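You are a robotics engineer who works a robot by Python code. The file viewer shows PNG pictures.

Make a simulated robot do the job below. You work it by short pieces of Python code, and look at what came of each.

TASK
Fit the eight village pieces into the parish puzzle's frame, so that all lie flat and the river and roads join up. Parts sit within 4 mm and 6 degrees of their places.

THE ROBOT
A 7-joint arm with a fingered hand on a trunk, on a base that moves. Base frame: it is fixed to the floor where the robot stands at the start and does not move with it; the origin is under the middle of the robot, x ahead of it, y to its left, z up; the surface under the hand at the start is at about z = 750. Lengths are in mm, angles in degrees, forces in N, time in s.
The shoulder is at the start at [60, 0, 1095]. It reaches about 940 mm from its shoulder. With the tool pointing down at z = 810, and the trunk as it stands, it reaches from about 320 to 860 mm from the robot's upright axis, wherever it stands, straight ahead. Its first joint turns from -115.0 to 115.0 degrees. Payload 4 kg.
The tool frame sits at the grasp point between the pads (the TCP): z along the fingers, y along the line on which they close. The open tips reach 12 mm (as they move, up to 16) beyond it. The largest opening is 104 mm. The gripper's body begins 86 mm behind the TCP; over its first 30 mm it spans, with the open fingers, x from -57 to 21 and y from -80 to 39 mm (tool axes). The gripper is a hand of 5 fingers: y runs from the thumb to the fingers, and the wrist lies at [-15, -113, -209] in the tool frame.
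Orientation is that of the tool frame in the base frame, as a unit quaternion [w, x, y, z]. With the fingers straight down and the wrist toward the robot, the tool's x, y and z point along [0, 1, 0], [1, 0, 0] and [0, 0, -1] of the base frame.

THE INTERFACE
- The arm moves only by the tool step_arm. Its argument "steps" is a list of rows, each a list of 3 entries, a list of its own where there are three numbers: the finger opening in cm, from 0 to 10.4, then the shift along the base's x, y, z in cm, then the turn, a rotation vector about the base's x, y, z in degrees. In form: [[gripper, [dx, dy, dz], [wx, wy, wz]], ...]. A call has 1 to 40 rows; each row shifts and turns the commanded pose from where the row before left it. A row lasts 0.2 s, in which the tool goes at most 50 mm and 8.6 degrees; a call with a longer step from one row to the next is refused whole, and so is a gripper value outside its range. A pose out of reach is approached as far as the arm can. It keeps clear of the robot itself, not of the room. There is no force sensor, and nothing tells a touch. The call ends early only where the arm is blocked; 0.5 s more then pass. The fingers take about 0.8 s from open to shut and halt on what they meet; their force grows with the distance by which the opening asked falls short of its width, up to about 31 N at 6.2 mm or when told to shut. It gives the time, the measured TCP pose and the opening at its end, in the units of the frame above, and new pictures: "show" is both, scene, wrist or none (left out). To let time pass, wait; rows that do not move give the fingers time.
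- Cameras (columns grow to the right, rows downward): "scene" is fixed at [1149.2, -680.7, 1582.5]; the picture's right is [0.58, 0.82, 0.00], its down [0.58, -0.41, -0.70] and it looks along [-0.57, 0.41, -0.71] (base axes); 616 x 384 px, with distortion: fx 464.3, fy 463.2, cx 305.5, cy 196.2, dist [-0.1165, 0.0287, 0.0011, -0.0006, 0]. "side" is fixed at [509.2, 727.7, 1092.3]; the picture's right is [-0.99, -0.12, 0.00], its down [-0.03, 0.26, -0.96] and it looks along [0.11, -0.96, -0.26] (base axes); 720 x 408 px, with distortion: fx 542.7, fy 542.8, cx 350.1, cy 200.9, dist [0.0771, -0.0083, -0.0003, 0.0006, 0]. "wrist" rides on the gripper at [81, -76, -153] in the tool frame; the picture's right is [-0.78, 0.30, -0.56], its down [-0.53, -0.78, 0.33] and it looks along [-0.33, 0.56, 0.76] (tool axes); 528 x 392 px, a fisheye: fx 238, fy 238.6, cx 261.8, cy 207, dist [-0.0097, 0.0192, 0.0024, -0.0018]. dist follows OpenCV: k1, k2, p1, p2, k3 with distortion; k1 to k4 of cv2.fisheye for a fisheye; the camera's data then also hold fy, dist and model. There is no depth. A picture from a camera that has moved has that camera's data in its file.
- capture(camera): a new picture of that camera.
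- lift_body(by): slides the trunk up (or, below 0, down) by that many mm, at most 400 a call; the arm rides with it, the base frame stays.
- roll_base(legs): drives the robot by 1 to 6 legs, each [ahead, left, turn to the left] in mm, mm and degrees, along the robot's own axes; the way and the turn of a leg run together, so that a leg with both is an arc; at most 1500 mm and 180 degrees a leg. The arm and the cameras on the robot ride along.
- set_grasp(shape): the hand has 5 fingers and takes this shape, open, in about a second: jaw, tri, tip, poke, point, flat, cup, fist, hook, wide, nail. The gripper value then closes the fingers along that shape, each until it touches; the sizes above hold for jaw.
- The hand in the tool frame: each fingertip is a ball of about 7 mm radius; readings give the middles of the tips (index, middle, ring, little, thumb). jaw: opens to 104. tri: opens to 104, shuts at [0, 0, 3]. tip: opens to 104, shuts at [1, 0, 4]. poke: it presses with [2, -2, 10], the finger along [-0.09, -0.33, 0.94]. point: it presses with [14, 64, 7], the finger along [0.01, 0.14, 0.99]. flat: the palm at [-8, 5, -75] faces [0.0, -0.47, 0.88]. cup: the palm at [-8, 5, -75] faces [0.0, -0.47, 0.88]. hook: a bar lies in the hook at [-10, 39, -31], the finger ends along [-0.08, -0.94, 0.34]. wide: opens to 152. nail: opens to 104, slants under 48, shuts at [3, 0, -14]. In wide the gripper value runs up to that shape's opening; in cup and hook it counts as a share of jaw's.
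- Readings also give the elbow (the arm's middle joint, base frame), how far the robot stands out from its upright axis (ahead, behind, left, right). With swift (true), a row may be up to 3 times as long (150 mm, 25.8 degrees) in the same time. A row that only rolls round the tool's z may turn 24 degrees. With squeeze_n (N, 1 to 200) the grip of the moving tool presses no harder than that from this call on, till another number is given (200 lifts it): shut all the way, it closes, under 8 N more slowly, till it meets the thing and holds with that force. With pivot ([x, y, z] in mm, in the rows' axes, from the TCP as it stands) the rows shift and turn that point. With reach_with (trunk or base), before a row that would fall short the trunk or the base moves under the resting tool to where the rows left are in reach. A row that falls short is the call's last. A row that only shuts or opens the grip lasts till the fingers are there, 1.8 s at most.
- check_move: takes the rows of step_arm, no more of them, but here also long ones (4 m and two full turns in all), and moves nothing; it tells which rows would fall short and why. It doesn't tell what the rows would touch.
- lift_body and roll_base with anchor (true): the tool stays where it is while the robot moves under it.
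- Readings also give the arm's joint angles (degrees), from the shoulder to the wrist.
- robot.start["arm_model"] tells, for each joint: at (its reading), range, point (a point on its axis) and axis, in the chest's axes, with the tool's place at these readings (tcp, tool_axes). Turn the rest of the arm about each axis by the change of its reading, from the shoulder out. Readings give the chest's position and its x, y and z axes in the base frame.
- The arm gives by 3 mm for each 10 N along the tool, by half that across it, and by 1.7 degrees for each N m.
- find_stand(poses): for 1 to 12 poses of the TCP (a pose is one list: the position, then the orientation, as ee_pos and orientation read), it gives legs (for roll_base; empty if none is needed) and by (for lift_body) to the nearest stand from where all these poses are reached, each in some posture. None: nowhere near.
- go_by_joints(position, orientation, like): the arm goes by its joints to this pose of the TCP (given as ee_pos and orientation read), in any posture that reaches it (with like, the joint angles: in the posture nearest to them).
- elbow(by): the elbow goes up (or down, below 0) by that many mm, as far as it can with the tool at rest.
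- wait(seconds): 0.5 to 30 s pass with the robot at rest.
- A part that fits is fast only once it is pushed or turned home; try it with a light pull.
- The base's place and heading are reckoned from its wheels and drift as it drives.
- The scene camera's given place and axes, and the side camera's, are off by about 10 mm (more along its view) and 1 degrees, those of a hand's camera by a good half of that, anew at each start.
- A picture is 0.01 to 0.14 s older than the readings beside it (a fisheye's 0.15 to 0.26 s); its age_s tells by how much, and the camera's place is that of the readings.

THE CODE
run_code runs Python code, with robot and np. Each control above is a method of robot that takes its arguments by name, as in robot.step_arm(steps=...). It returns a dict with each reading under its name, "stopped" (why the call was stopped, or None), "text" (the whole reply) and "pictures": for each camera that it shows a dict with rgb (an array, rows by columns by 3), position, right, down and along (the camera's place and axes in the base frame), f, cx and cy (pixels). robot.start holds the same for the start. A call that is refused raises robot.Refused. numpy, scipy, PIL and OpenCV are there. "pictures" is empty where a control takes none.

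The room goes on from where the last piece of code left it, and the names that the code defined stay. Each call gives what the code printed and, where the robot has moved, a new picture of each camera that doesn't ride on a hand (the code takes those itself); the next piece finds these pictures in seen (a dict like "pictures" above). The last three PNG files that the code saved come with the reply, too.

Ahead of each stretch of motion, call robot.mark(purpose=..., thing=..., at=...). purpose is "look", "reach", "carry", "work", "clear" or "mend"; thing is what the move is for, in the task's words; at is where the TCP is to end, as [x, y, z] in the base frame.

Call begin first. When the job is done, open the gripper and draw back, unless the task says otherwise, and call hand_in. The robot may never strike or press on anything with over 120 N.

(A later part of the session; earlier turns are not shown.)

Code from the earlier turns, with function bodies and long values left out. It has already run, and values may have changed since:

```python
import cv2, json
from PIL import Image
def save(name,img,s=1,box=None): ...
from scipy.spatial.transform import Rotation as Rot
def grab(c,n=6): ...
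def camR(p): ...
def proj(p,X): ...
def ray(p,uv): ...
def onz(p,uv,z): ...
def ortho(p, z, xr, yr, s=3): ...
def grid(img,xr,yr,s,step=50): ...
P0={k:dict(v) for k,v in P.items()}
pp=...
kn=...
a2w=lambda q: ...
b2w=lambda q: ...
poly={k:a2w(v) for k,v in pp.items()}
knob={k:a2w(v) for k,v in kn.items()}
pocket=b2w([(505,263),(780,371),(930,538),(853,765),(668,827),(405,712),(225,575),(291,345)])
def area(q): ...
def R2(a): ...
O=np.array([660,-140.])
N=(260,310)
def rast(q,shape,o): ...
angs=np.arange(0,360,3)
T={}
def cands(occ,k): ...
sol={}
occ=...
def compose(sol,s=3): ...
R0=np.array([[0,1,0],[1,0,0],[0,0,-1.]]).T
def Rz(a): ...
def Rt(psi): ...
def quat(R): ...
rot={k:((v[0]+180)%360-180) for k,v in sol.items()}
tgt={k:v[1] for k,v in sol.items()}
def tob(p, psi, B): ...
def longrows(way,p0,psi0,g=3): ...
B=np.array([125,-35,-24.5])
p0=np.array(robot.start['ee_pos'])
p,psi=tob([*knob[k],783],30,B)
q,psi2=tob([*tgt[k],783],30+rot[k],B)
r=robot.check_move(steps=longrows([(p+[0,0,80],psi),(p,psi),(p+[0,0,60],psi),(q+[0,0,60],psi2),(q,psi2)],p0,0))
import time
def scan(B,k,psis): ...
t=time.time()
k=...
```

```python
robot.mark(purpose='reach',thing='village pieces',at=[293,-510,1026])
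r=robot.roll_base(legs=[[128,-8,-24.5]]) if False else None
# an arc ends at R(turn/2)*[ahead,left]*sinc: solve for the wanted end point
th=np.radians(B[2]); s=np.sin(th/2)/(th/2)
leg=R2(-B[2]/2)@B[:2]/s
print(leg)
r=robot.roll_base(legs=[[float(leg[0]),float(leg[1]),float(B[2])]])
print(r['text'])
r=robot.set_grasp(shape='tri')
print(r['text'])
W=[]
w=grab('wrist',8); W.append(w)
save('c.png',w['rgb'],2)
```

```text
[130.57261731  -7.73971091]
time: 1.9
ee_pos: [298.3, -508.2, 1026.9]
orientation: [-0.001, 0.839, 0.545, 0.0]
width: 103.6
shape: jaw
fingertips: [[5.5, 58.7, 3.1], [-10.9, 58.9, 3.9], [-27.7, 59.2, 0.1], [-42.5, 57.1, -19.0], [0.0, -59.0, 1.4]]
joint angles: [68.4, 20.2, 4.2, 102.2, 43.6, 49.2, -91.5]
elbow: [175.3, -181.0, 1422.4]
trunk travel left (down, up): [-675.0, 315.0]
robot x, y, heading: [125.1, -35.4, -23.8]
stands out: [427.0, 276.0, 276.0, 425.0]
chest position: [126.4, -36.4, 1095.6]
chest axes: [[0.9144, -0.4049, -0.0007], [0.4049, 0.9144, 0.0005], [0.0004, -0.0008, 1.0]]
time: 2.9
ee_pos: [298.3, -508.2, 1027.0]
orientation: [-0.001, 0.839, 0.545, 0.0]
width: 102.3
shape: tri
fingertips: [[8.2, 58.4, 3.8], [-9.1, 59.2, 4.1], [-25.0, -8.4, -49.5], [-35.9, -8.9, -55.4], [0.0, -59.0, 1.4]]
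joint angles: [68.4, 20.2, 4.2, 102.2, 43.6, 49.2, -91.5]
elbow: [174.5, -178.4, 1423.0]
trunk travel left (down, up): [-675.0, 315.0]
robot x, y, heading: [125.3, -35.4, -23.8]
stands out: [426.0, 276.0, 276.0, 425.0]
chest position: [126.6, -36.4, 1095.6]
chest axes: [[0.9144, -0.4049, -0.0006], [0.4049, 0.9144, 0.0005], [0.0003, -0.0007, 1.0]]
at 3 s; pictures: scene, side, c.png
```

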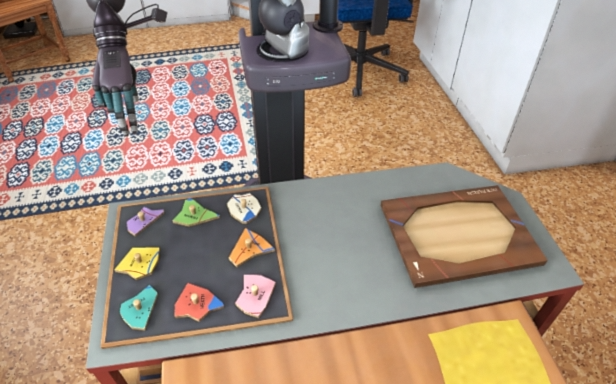

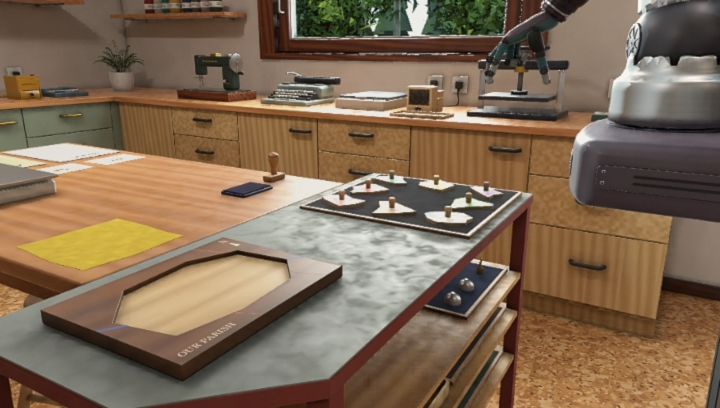

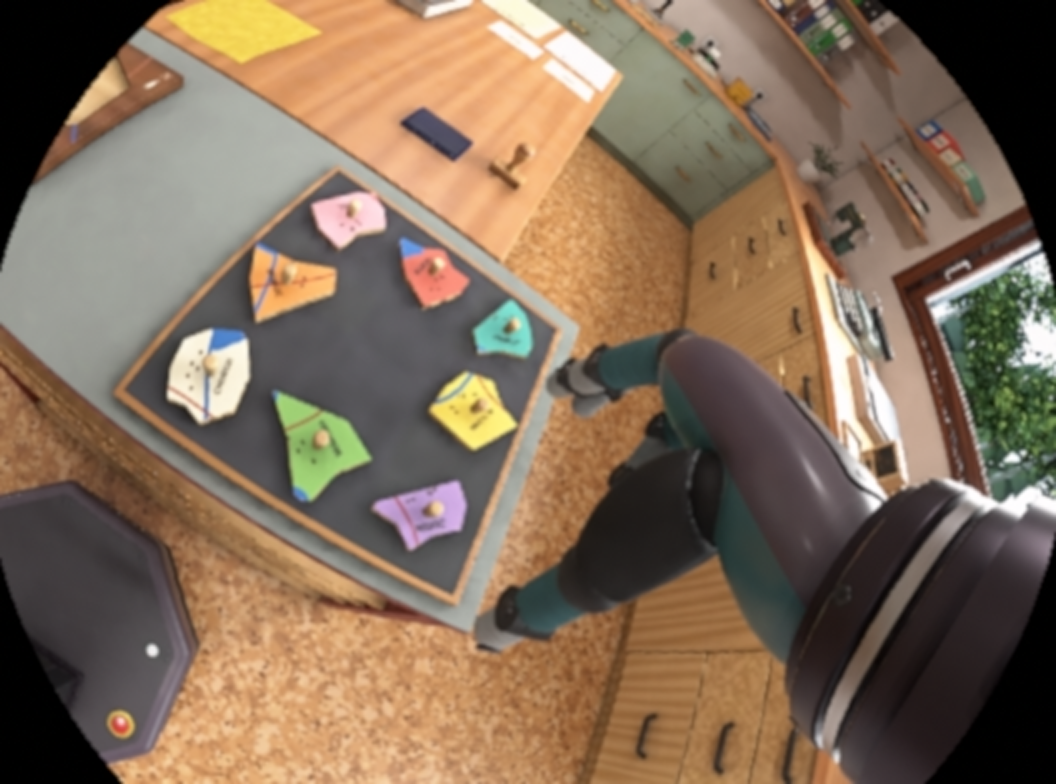

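```python
from scipy.interpolate import PchipInterpolator
def q2R(q): return Rot.from_quat([q[1],q[2],q[3],q[0]]).as_matrix()
def yaw(R): return np.degrees(np.arctan2(R[1,1]-R[0,0],R[0,1]+R[1,0]))
cur=dict(p=np.array(r['ee_pos'],float),R=q2R(r['orientation']),g=10.2)
cur['psi']=yaw(cur['R']); cur['tilt']=Rot.from_matrix(cur['R']@Rt(cur['psi']).T).as_rotvec(degrees=True); print(cur)
LOG=[]
def mkrows(way,g=None,v=45,w=8.0,nmin=2,tilt=None,round_=25):
    # way: list of (p,psi); corners are rounded, speed eased
    pts=[np.r_[cur['p'],cur['psi']]]+[np.r_[np.array(p,float),ps] for p,ps in way]
    pts=np.array(pts)
    D=[pts[0]]
    for i in range(1,len(pts)-1):
        a,b,c=pts[i-1],pts[i],pts[i+1]
        fa=min(.5,round_/max(np.linalg.norm((b-a)[:3]),1e-6)); fc=min(.5,round_/max(np.linalg.norm((c-b)[:3]),1e-6))
        s=b+(a-b)*fa; e=b+(c-b)*fc
        for t in np.linspace(0,1,12): D.append((1-t)**2*s+2*t*(1-t)*b+t*t*e)
    D.append(pts[-1]); D=np.array(D)
    d=np.diff(D,axis=0); c=np.maximum(np.linalg.norm(d[:,:3],axis=1)/v,np.abs(d[:,3])/w)+1e-9
    S=np.r_[0,np.cumsum(c)]; L=S[-1]
    n=max(nmin,int(np.ceil(L+(1.6 if L>1 else .5))))
    vel=np.minimum(np.minimum((np.arange(n)+.8)/2.2,(n-np.arange(n)-.3)/2.4),1); 
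    s=np.r_[0,np.cumsum(vel)]/vel.sum()*L
    Q=np.stack([np.interp(s,S,D[:,j]) for j in range(4)],-1)
    g=cur['g'] if g is None else g
    t1=cur['tilt'] if tilt is None else np.array(tilt,float)
    rows=[];Rp=cur['R']
    for i in range(1,n+1):
        f=s[i]/L
        Ri=Rot.from_rotvec(cur['tilt']*(1-f)+t1*f,degrees=True).as_matrix()@Rt(Q[i,3])
        gi=cur['g']+(g-cur['g'])*min(1,i/min(n,4)) if abs(g-cur['g'])>1e-6 else g
        rows.append([float(gi),[float(x) for x in (Q[i,:3]-Q[i-1,:3])/10],[float(x) for x in Rot.from_matrix(Ri@Rp.T).as_rotvec(degrees=True)]]); Rp=Ri
    return rows,dict(p=Q[-1,:3],R=Rp,g=g,psi=Q[-1,3],tilt=t1)
def run(rows,new,**kw):
    global r
    r=robot.step_arm(steps=rows,**kw); cur.update(new); LOG.append((dict(cur),r))
    Rm=q2R(r['orientation'])
    print('t',r['time'],'stopped',r['stopped'],'pos',r['ee_pos'],'err',np.round(np.array(r['ee_pos'])-cur['p'],2),'rot err',np.round(Rot.from_matrix(Rm@cur['R'].T).as_rotvec(degrees=True),2),'w',r['width'],'J',r['joint angles'])
    return r
def go(way,g=None,sq=None,**kw):
    rows,new=mkrows(way,g,**kw)
    c=robot.check_move(steps=rows)
    if not c['text'].startswith('every'): print(c['text']); raise RuntimeError('short')
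    return run(rows,new,**({} if sq is None else {'squeeze_n':sq}))
def look(tag,n=8):
    robot.capture(camera='wrist'); 
    ps=[robot.capture(camera='wrist') for _ in range(n)]
    ims=np.array([q['pictures']['wrist']['rgb'].astype(np.float32) for q in ps])
    p=dict(ps[-1]['pictures']['wrist']); p['f32']=ims.mean(0); p['rgb']=np.clip(p['f32']+.5,0,255).astype(np.uint8)
    p['tag']=tag; p['read']=r; p['cmd']=dict(cur); p['keys']={k:v for k,v in ps[-1].items() if k!='pictures'}
    print(tag,'frame diffs',np.round([np.abs(i-ims[-1]).mean() for i in ims],2),[np.round(q['pictures']['wrist']['position'],1).tolist() for q in (ps[0],ps[-1])])
    W.append(p); return p
W[0]['tag']='start'; W[0]['read']=r; W[0]['cmd']=dict(cur); W[0]['f32']=W[0]['rgb'].astype(np.float32)
robot.mark(purpose='reach',thing='teal village piece',at=[556,-675,783])
go([((480,-625,900),-18)],g=4.0,tilt=(0,0,0))
w=look('in1'); print(w['keys']); print(r['fingertips'])
save('c.png',w['rgb'],2.5)
```

```text
{'p': array([ 298.3, -508.2, 1027. ]), 'R': array([[ 0.40651203,  0.91364478, -0.00108897],
       [ 0.91364478, -0.40651003,  0.00167641],
       [ 0.00108897, -0.00167641, -0.999998  ]]), 'g': 10.2, 'psi': np.float64(-23.98587649076075), 'tilt': array([9.60514214e-02, 6.23933548e-02, 7.02453239e-16])}
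t 5.8 stopped None pos [479.3, -624.2, 901.2] err [-0.7  0.8  1.2] rot err [0.09 0.07 0.02] w 39.5 J [50.7, 53.6, 6.2, 69.8, 39.2, 40.3, -80.7]
in1 frame diffs [9.14 5.03 5.93 5.48 0.96 3.82 7.59 0.  ] [[432.3, -523.8, 1052.9], [432.3, -523.8, 1052.9]]
{'stopped': None, 'text': 'taken', 'taken': ''}
[[8.7, 27.3, 3.8], [-9.2, 27.5, 4.0], [-24.8, -6.9, -55.1], [-36.4, -7.9, -61.4], [-0.3, -28.0, 2.8]]
at 6 s; pictures: scene, side, c.png
```

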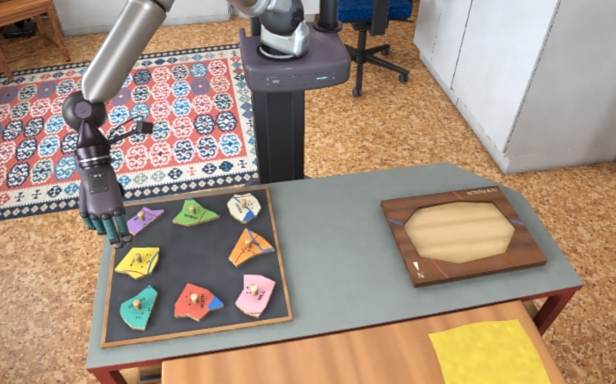

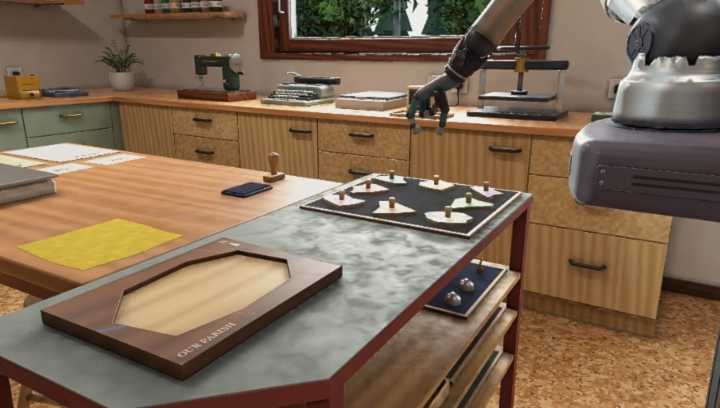

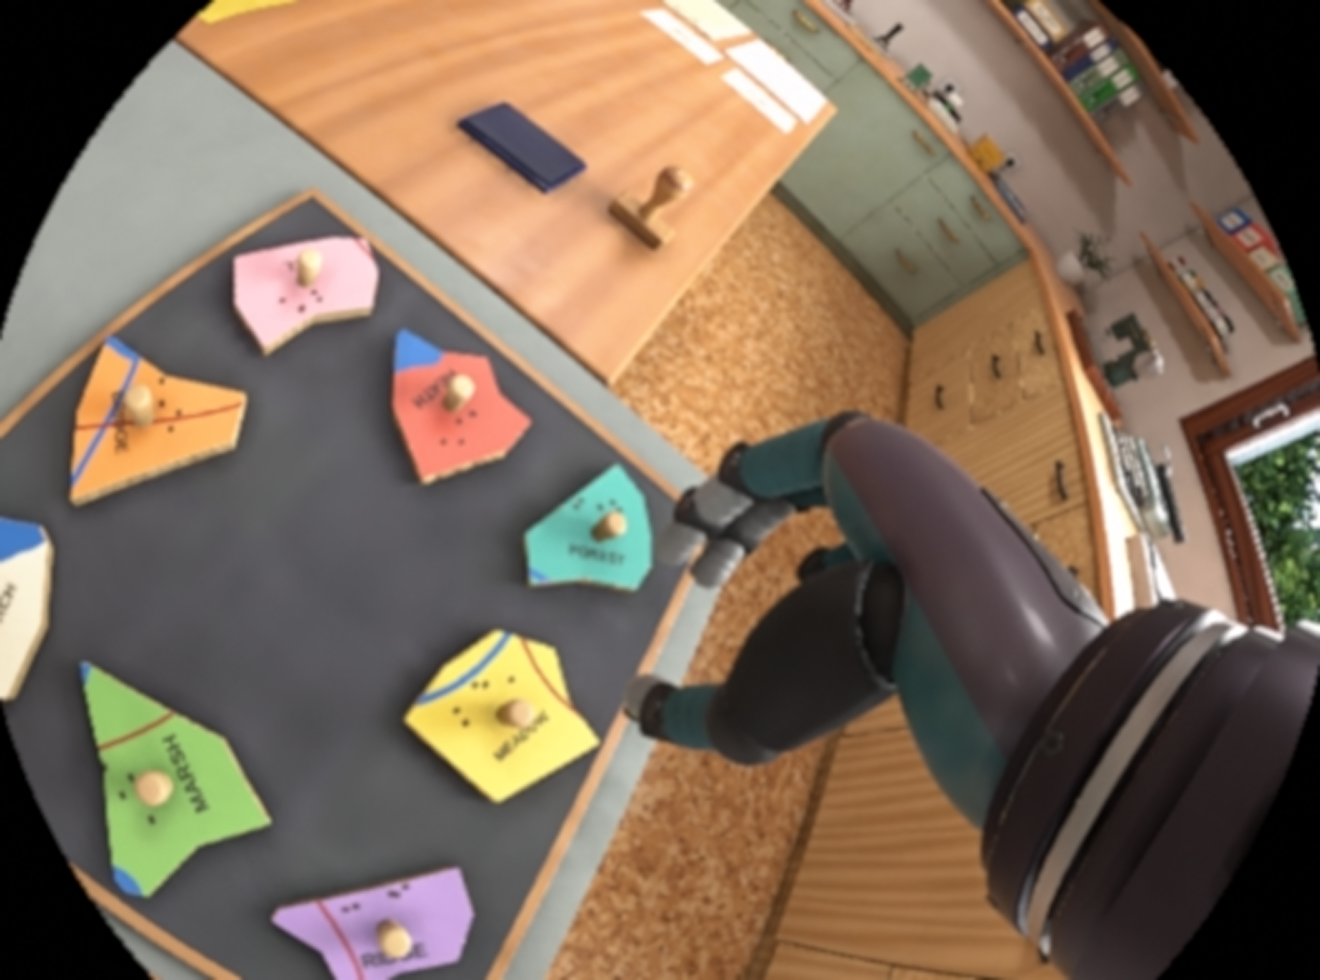

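```python
ims=[robot.capture(camera='wrist')['pictures']['wrist']['rgb'].astype(float) for _ in range(5)]
print([i.mean((0,1)).round(1) for i in ims])
print([np.std(i*ims[0].mean()/i.mean()-ims[0]).round(2) for i in ims])
xr=(240,760);yr=(-790,-260)
save('a.png',grid(ortho(W[1],763,xr,yr,2.6),xr,yr,2.6))
save('b.png',grid(ortho(W[0],763,xr,yr,2.6),xr,yr,2.6))
for w in W:
    Rm=q2R(w['read']['orientation']); print(Rm.T@(w['position']-np.array(w['read']['ee_pos'])),(camR(w)@Rm).round(4))
```

```text
[array([119.3, 101.1,  83.8]), array([118.6, 100.5,  83.3]), array([129. , 109.9,  91.2]), array([116.3,  98.5,  81.6]), array([119.8, 101.5,  84.1])]
[np.float64(0.0), np.float64(1.06), np.float64(1.87), np.float64(1.09), np.float64(1.06)]
[  81.96064467  -76.92601996 -151.58209056] [[-0.7751  0.2976 -0.5574]
 [-0.5367 -0.7756  0.3322]
 [-0.3334  0.5567  0.7609]]
[  81.16832276  -75.94043046 -151.48202666] [[-0.7773  0.2961 -0.5551]
 [-0.5337 -0.7775  0.3326]
 [-0.3331  0.5548  0.7624]]
at 6 s; pictures: a.png, b.png
```

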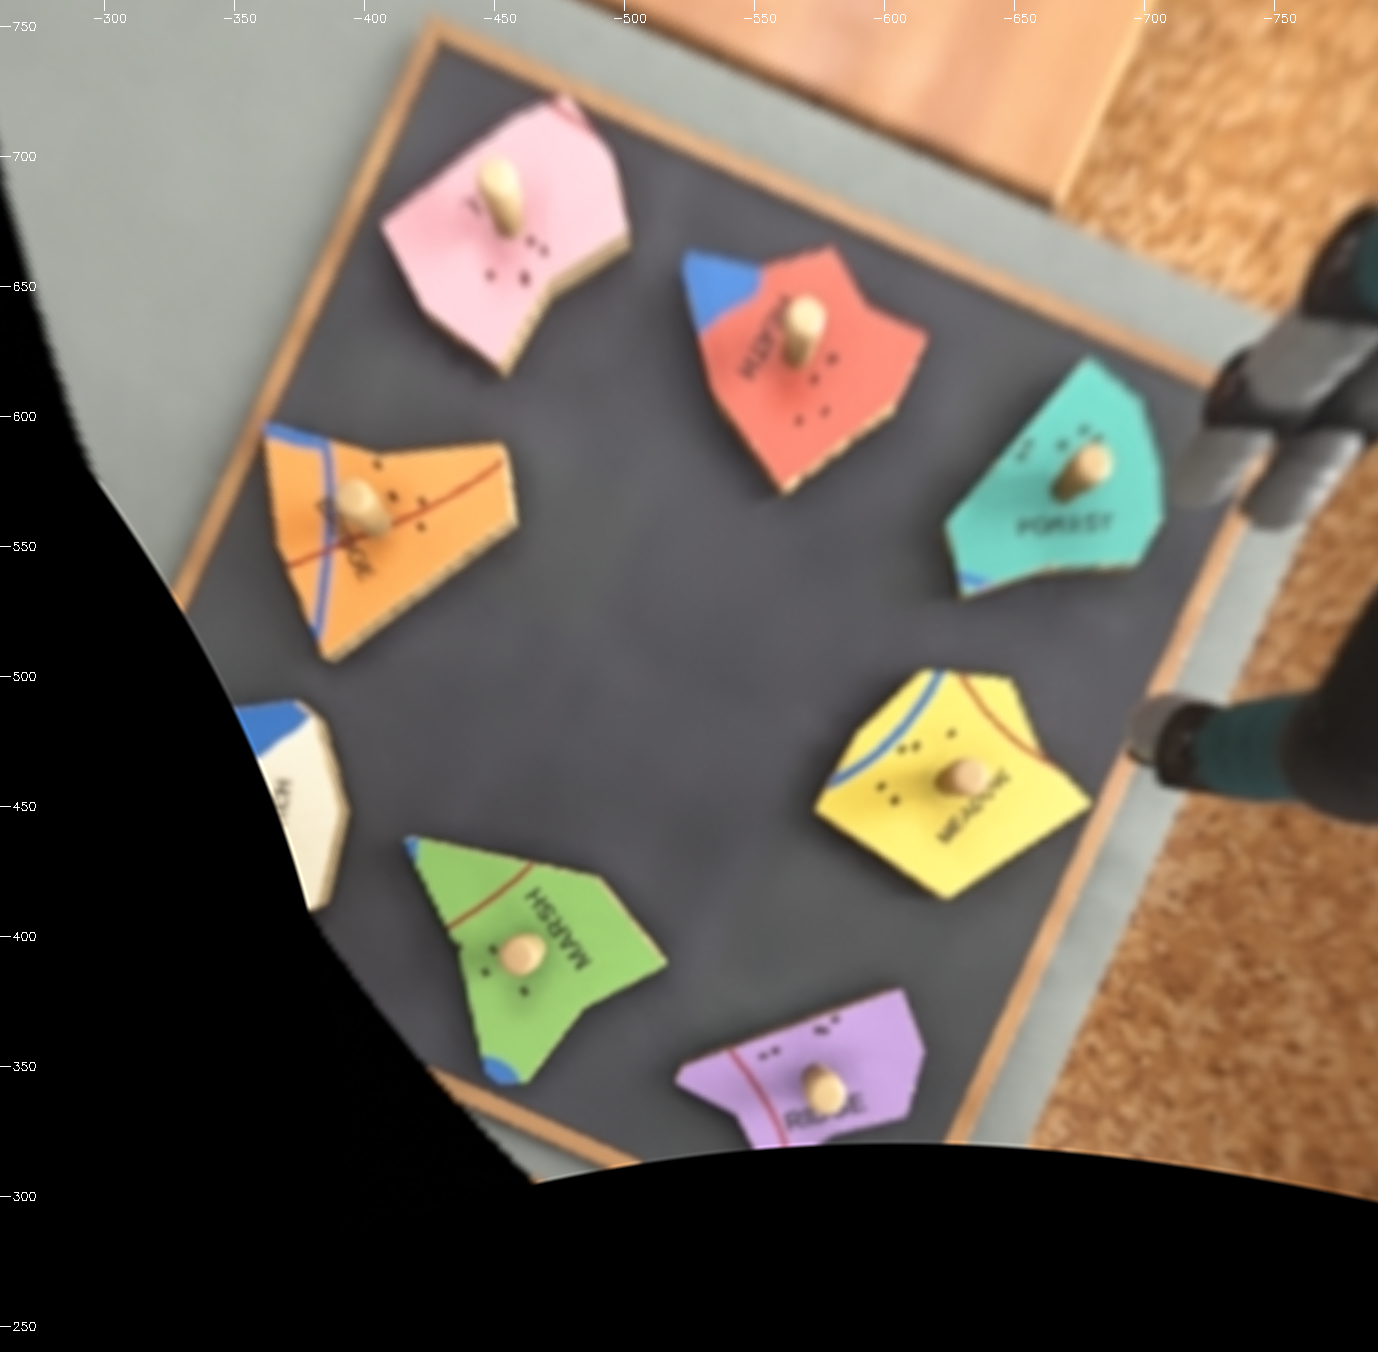

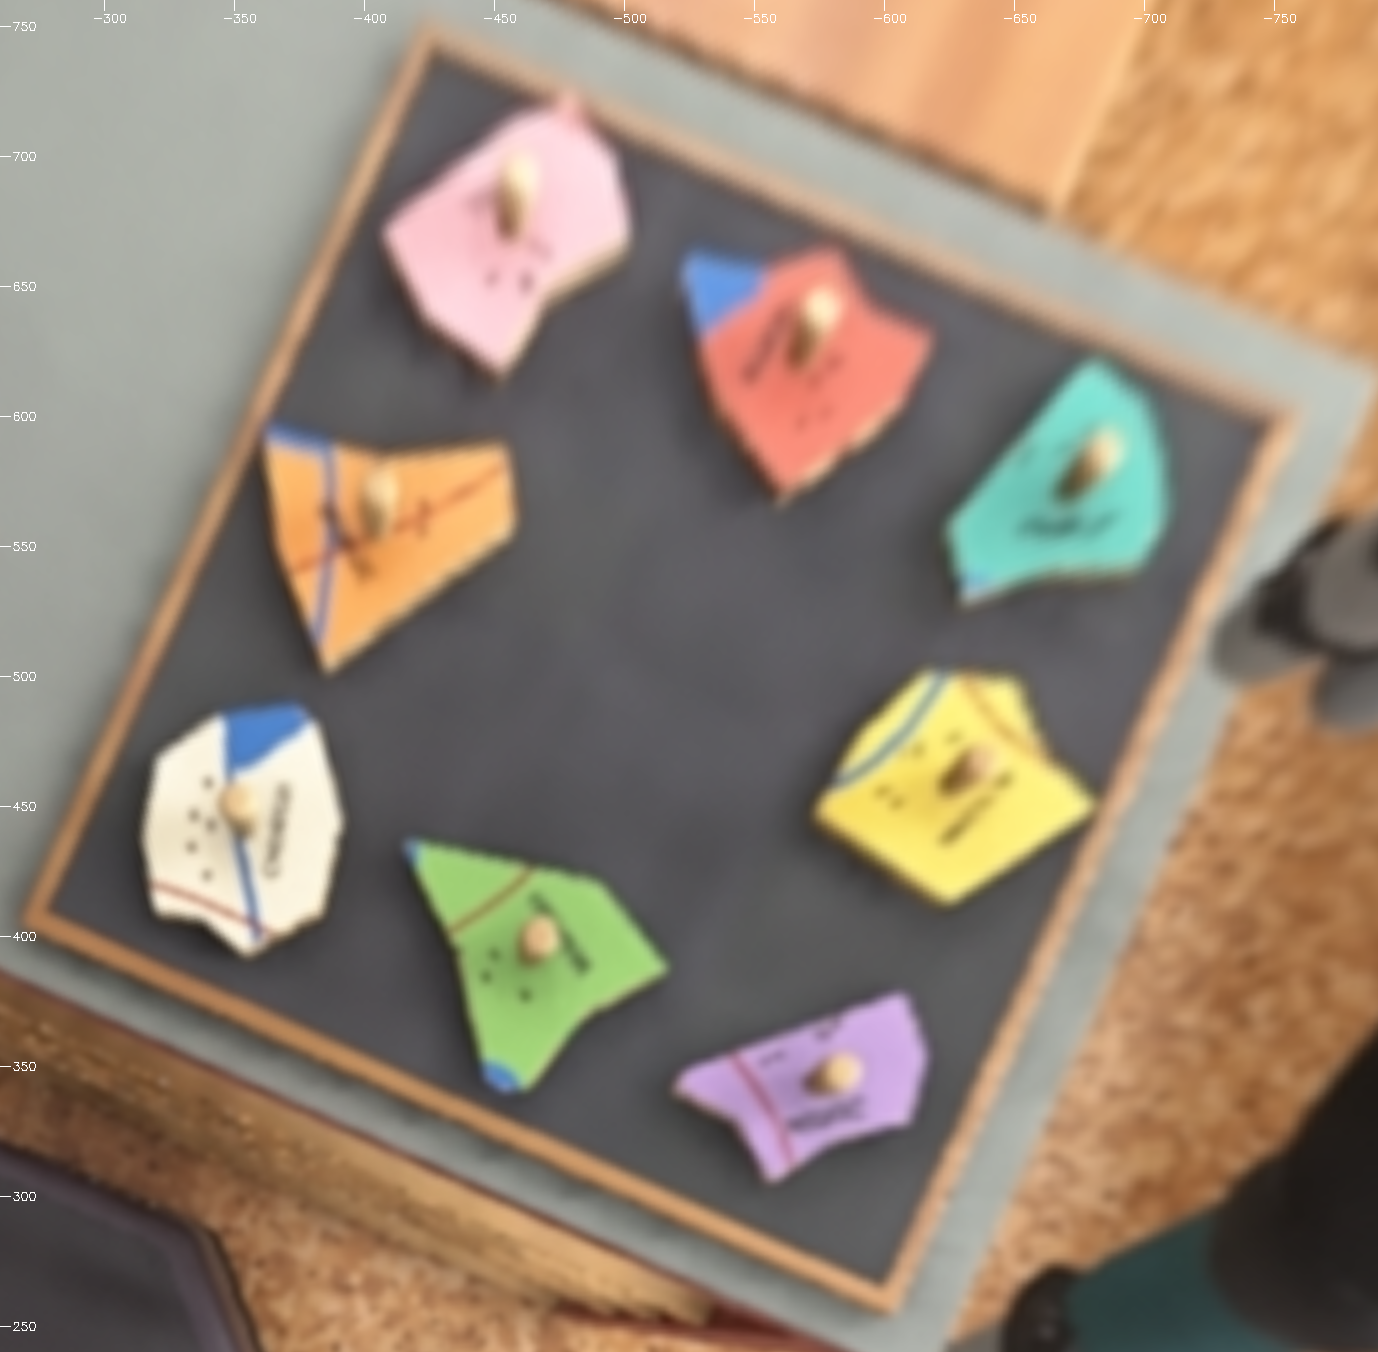

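```python
go([((571,-669,822),-28)],g=4.0)
w=look('teal_pre'); print(r['fingertips'])
save('c.png',w['rgb'],2.5)
xr=(440,760);yr=(-790,-400)
save('a.png',grid(ortho(w,763,xr,yr,3.5),xr,yr,3.5))
sd=grab('side',8); SD=[sd]
save('b.png',sd['rgb'],8,(340,130,470,210))
```

```text
t 7.4 stopped None pos [572.2, -668.1, 821.5] err [ 1.2  0.9 -0.5] rot err [ 0.12 -0.2   0.1 ] w 39.5 J [39.9, 71.2, 0.4, 48.9, 38.3, 34.4, -63.0]
teal_pre frame diffs [ 4.5   8.92  4.74  8.68  0.93  2.19 10.21  0.  ] [[542.7, -561.2, 973.9], [542.7, -561.2, 973.9]]
[[8.7, 27.3, 3.8], [-9.2, 27.5, 4.0], [-24.8, -6.9, -55.1], [-36.4, -7.9, -61.4], [-0.3, -28.0, 2.8]]
at 7 s; pictures: scene, side, c.png, a.png, b.png
```

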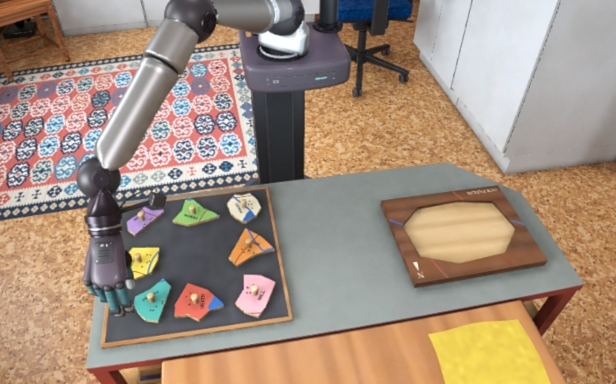

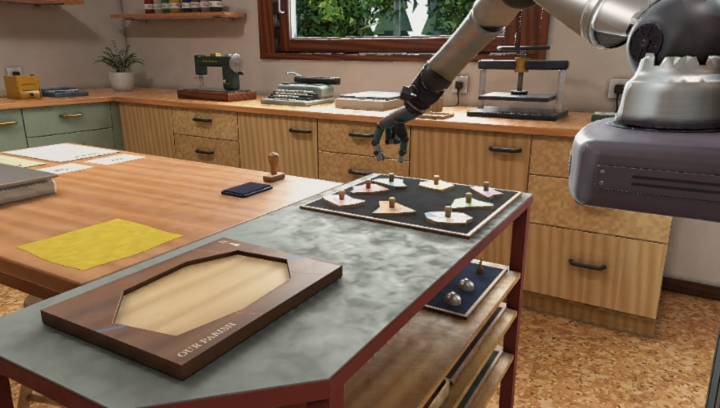

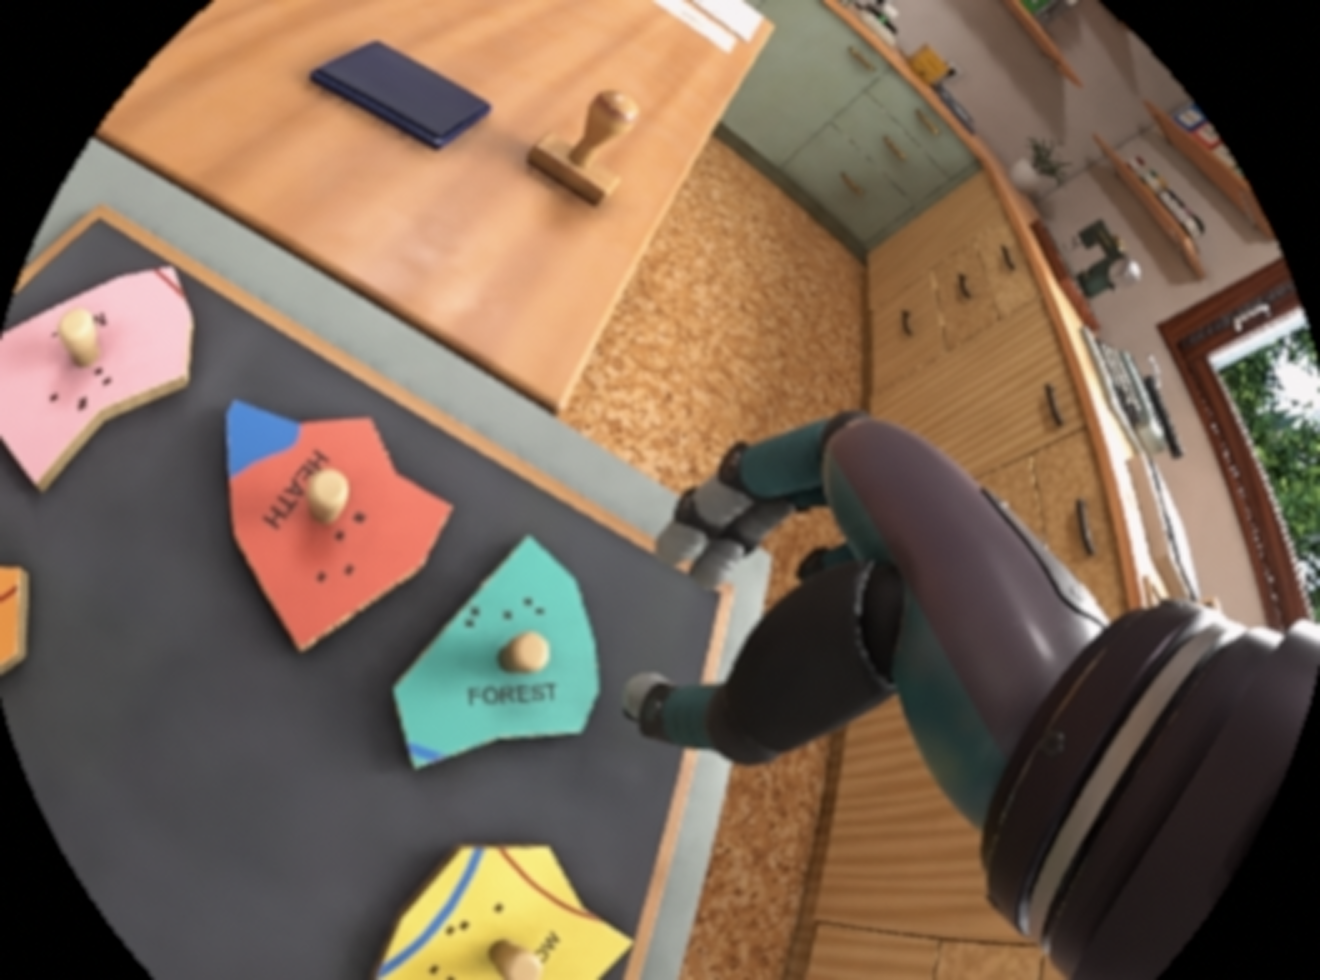

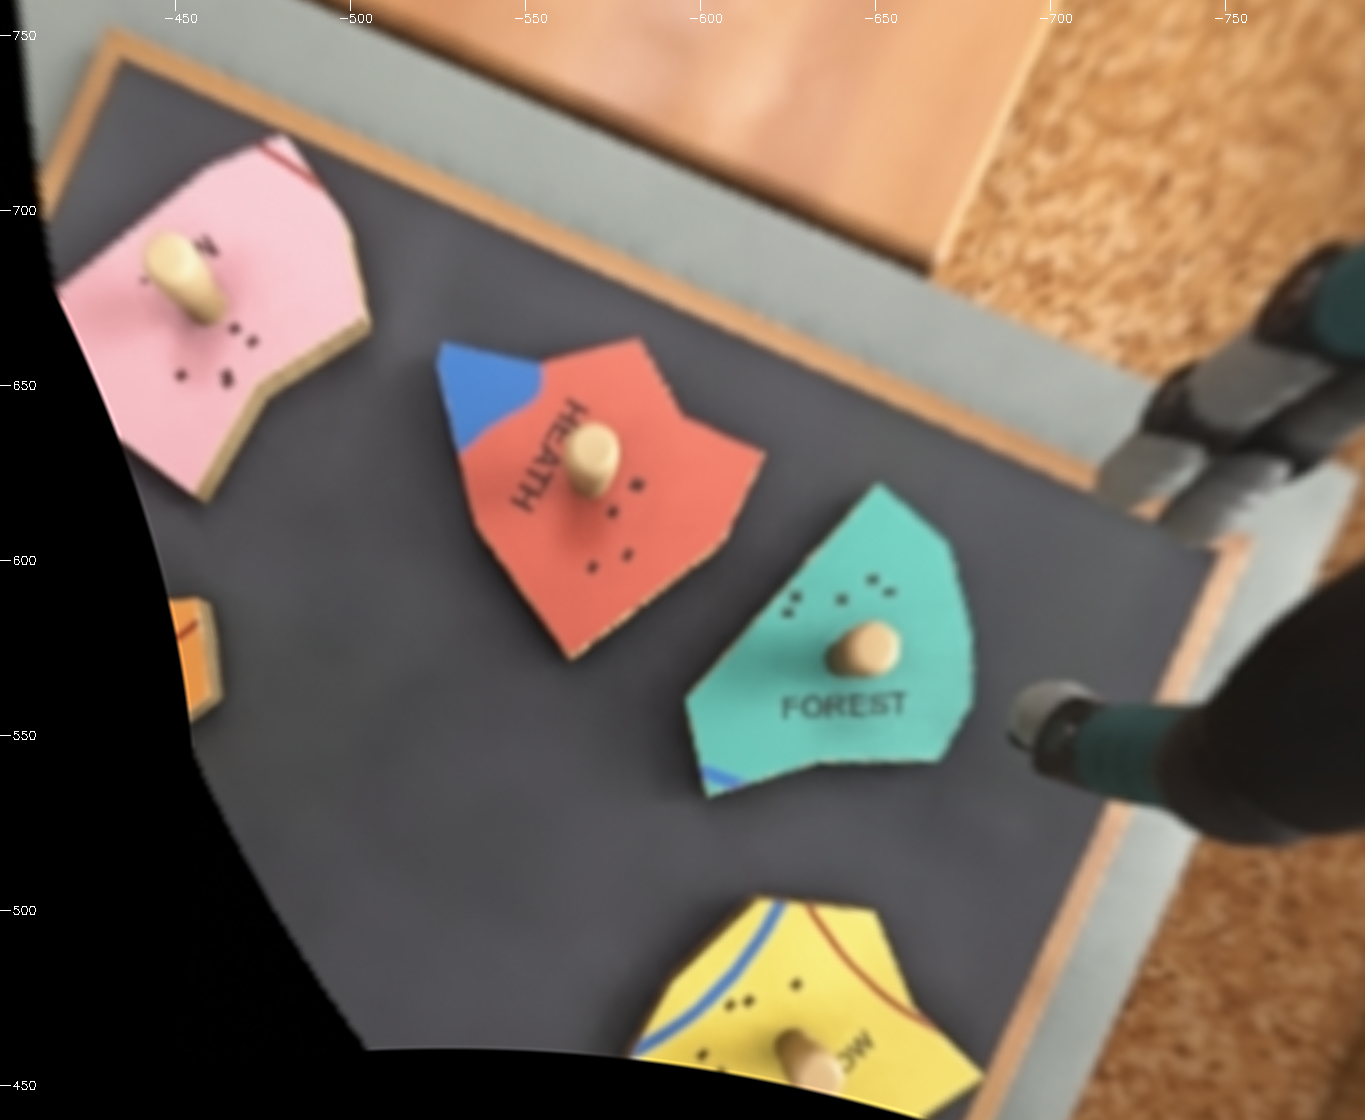

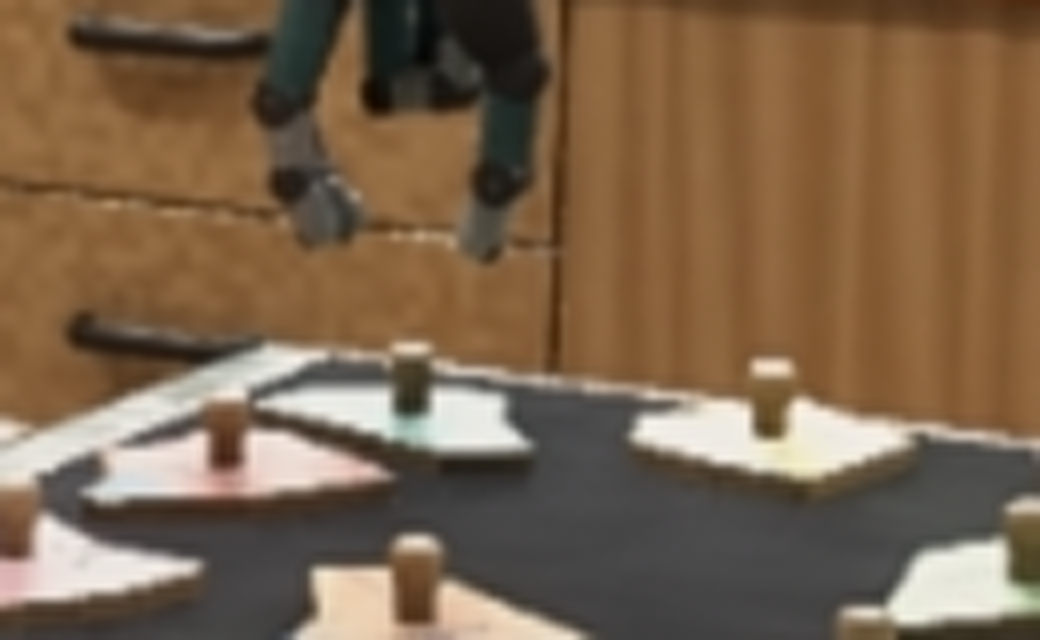

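```python
def circ(img,p,X,rad,s,box,col=(255,0,0)):
    X=np.array(X,float); d=X-p['position']; d/=np.linalg.norm(d); a=np.cross(d,[0,0,1.]); a/=np.linalg.norm(a); b=np.cross(d,a)
    t=np.linspace(0,2*np.pi,60)[:,None]; uv=proj(p,X+rad*(np.cos(t)*a+np.sin(t)*b))
    cv2.polylines(img,[np.round(((uv-box[:2]+.5)*s-.5)*16).astype(np.int32)],True,col,1,cv2.LINE_AA,4)
def crop(p,box,s,gam=1):
    im=p['rgb'][box[1]:box[3],box[0]:box[2]]
    if gam!=1: im=(255*(im/255.)**gam).astype(np.uint8)
    return cv2.resize(im,None,fx=s,fy=s,interpolation=cv2.INTER_CUBIC)
outs=[]
box=np.array([225,170,325,335])
for w in [W[0],W[1],W[2]]:
    im=crop(w,box,5,.7); Rm=q2R(w['read']['orientation']); pe=np.array(w['read']['ee_pos'])
    for i in (0,1,4): circ(im,w,pe+Rm@np.array(w['read']['fingertips'][i]),7,5,box)
    outs.append(im)
Image.fromarray(np.hstack(outs)).save('a.png')
sc=grab('scene',8); SC=[P0['scene'],sc]
save('b.png',sc['rgb'],6,(90,175,310,360))
```

```text
at 7 s; pictures: a.png, b.png
```

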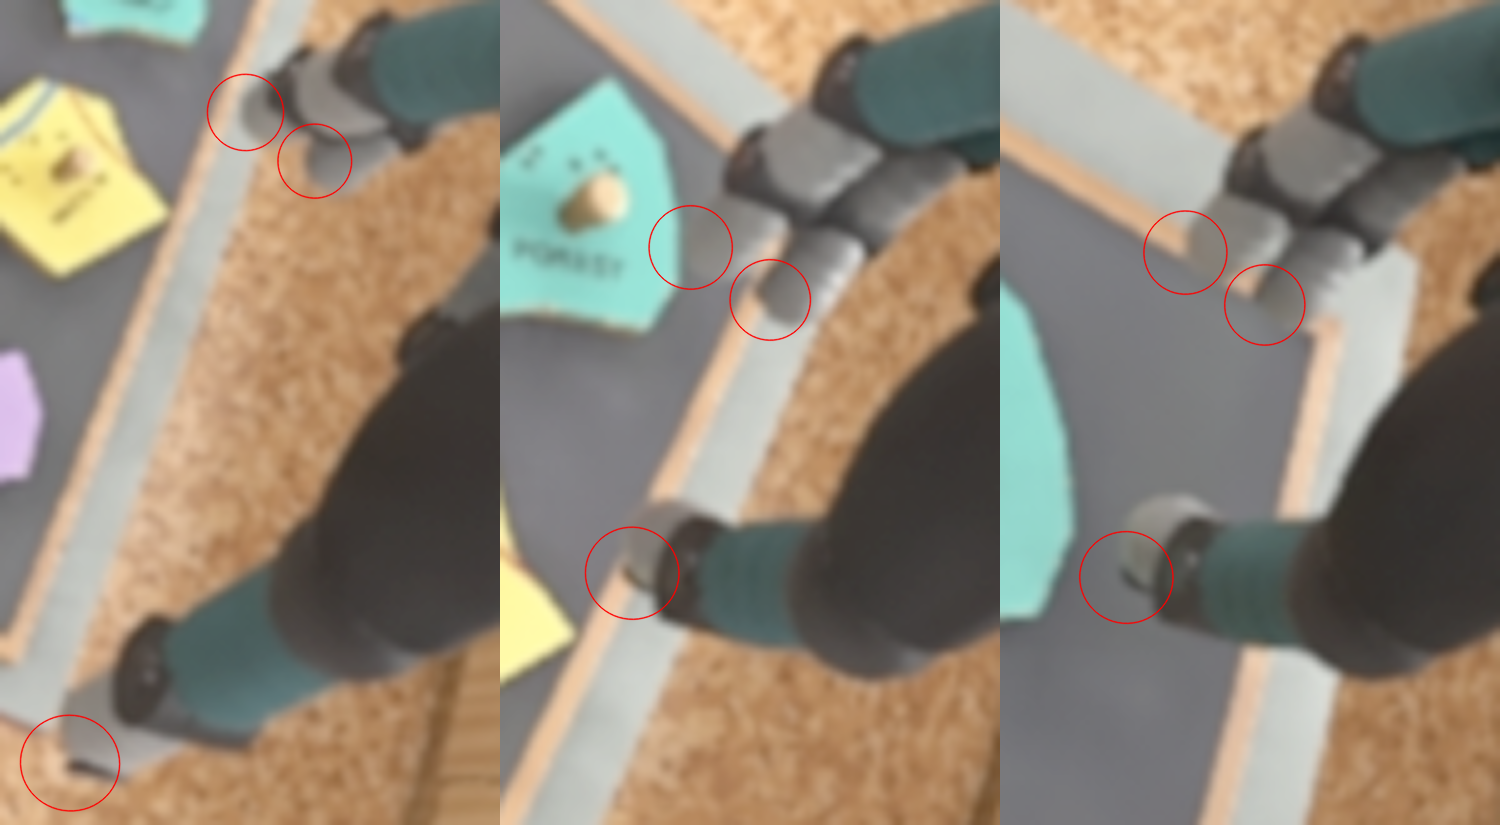

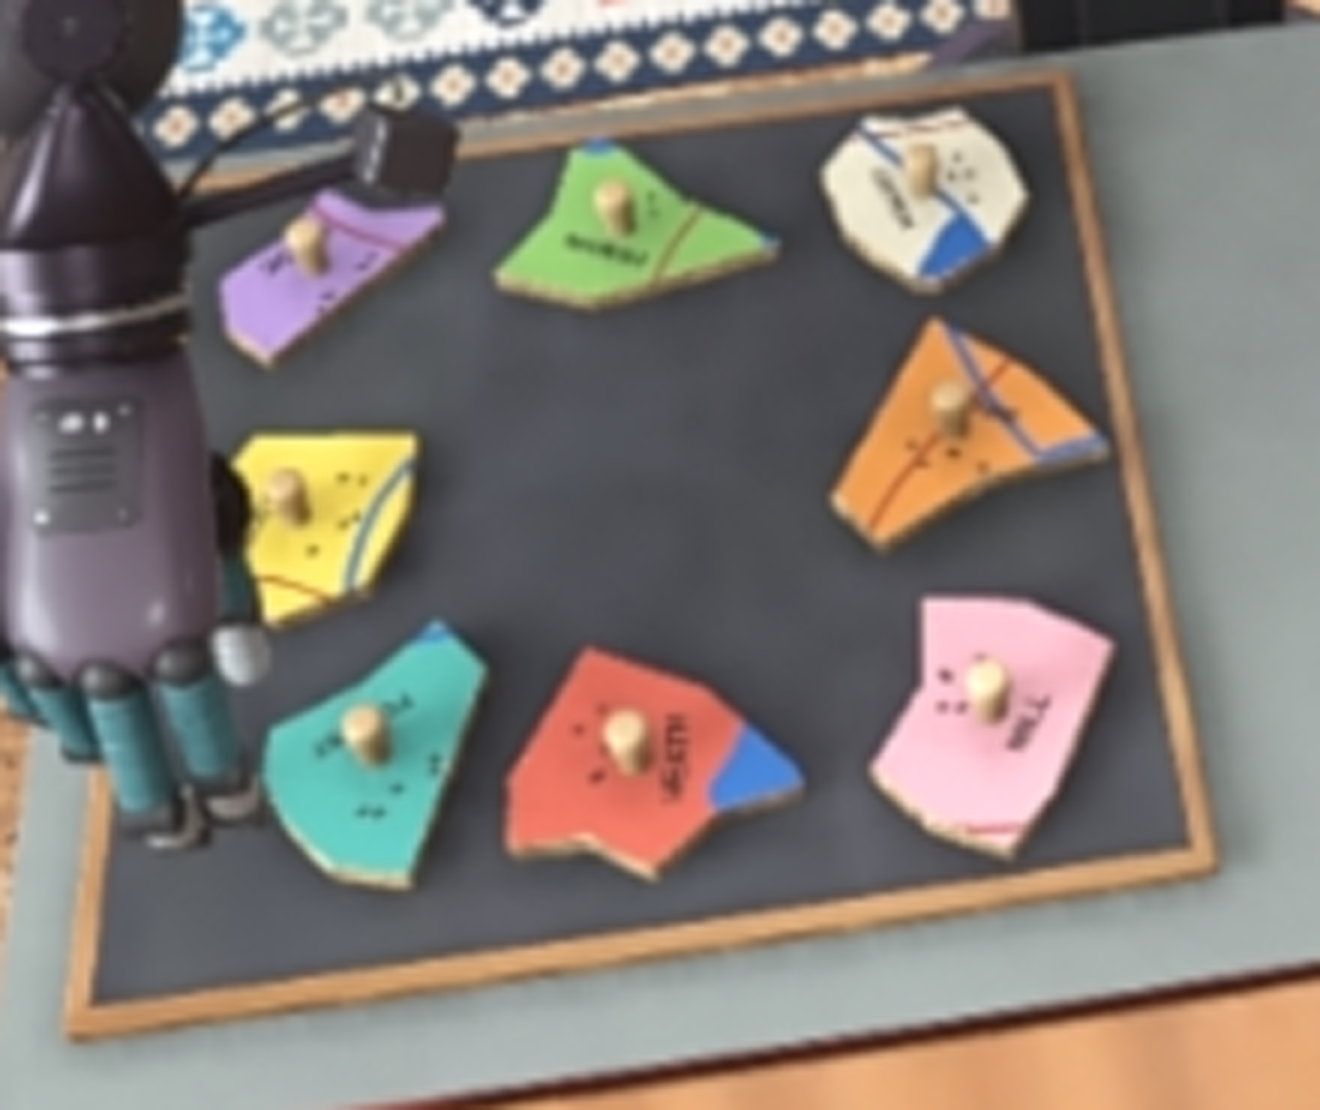

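```python
from scipy.special import ndtr
from scipy.optimize import least_squares
from scipy.sparse import lil_matrix
# initial outlines from the wrist views (z=763)
c2w=lambda q:np.stack([760-np.array(q,float)[...,1]/3.5,-400-np.array(q,float)[...,0]/3.5],-1)
init={
'pink':a2w([(381,222),(512,116),(568,93),(613,158),(629,234),(546,287),(502,368),(421,304)]),
'red':c2w([(442,340),(535,362),(640,337),(684,414),(767,454),(725,537),(572,655),(475,525),(436,370)]),
'teal':c2w([(879,481),(948,542),(974,635),(974,705),(940,762),(818,761),(709,795),(686,698)]),
'orange':a2w([(263,421),(380,455),(503,442),(514,518),(325,657),(276,546)]),
'white':a2w([(222,714),(298,703),(318,723),(342,822),(323,912),(249,954),(208,918),(154,911),(141,837),(157,757)]),
'green':a2w([(403,836),(600,878),(666,961),(583,1010),(527,1082),(497,1085),(483,1066),(458,950)]),
'yellow':a2w([(920,668),(1013,679),(1040,750),(1093,802),(947,899),(816,806),(857,735)]),
'purple':a2w([(676,1085),(682,1072),(903,992),(926,1055),(910,1120),(835,1140),(772,1182),(737,1120)])}
def drawpoly(img,q,xr,yr,s,col=(255,0,0),closed=True):
    cv2.polylines(img,[np.round(np.stack([(yr[1]-q[:,1])*s,(xr[1]-q[:,0])*s],-1)*16).astype(np.int32)],closed,col,1,cv2.LINE_AA,4)
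def centroid(q):
    c=q[:,0]*np.roll(q[:,1],-1)-q[:,1]*np.roll(q[:,0],-1); return ((q+np.roll(q,-1,0))*c[:,None]).sum(0)/3/c.sum()
tiles=[]
for k,wi in [('pink',1),('red',2),('teal',2),('orange',1),('white',0),('green',1),('yellow',1),('purple',1)]:
    c=centroid(init[k]); xr=(c[0]-65,c[0]+65.01); yr=(c[1]-65,c[1]+65.01)
    im=ortho(W[wi],763,xr,yr,4)
    for i,q in enumerate(init[k]):
        u,v=int((yr[1]-q[1])*4),int((xr[1]-q[0])*4); cv2.circle(im,(u,v),2,(255,255,255),-1); 
    tiles.append(im)
Image.fromarray(np.vstack([np.hstack(tiles[:2]),np.hstack(tiles[2:4])])).save('a.png')
Image.fromarray(np.vstack([np.hstack(tiles[4:6]),np.hstack(tiles[6:])])).save('b.png')
```

```text
at 7 s; pictures: a.png, b.png
```

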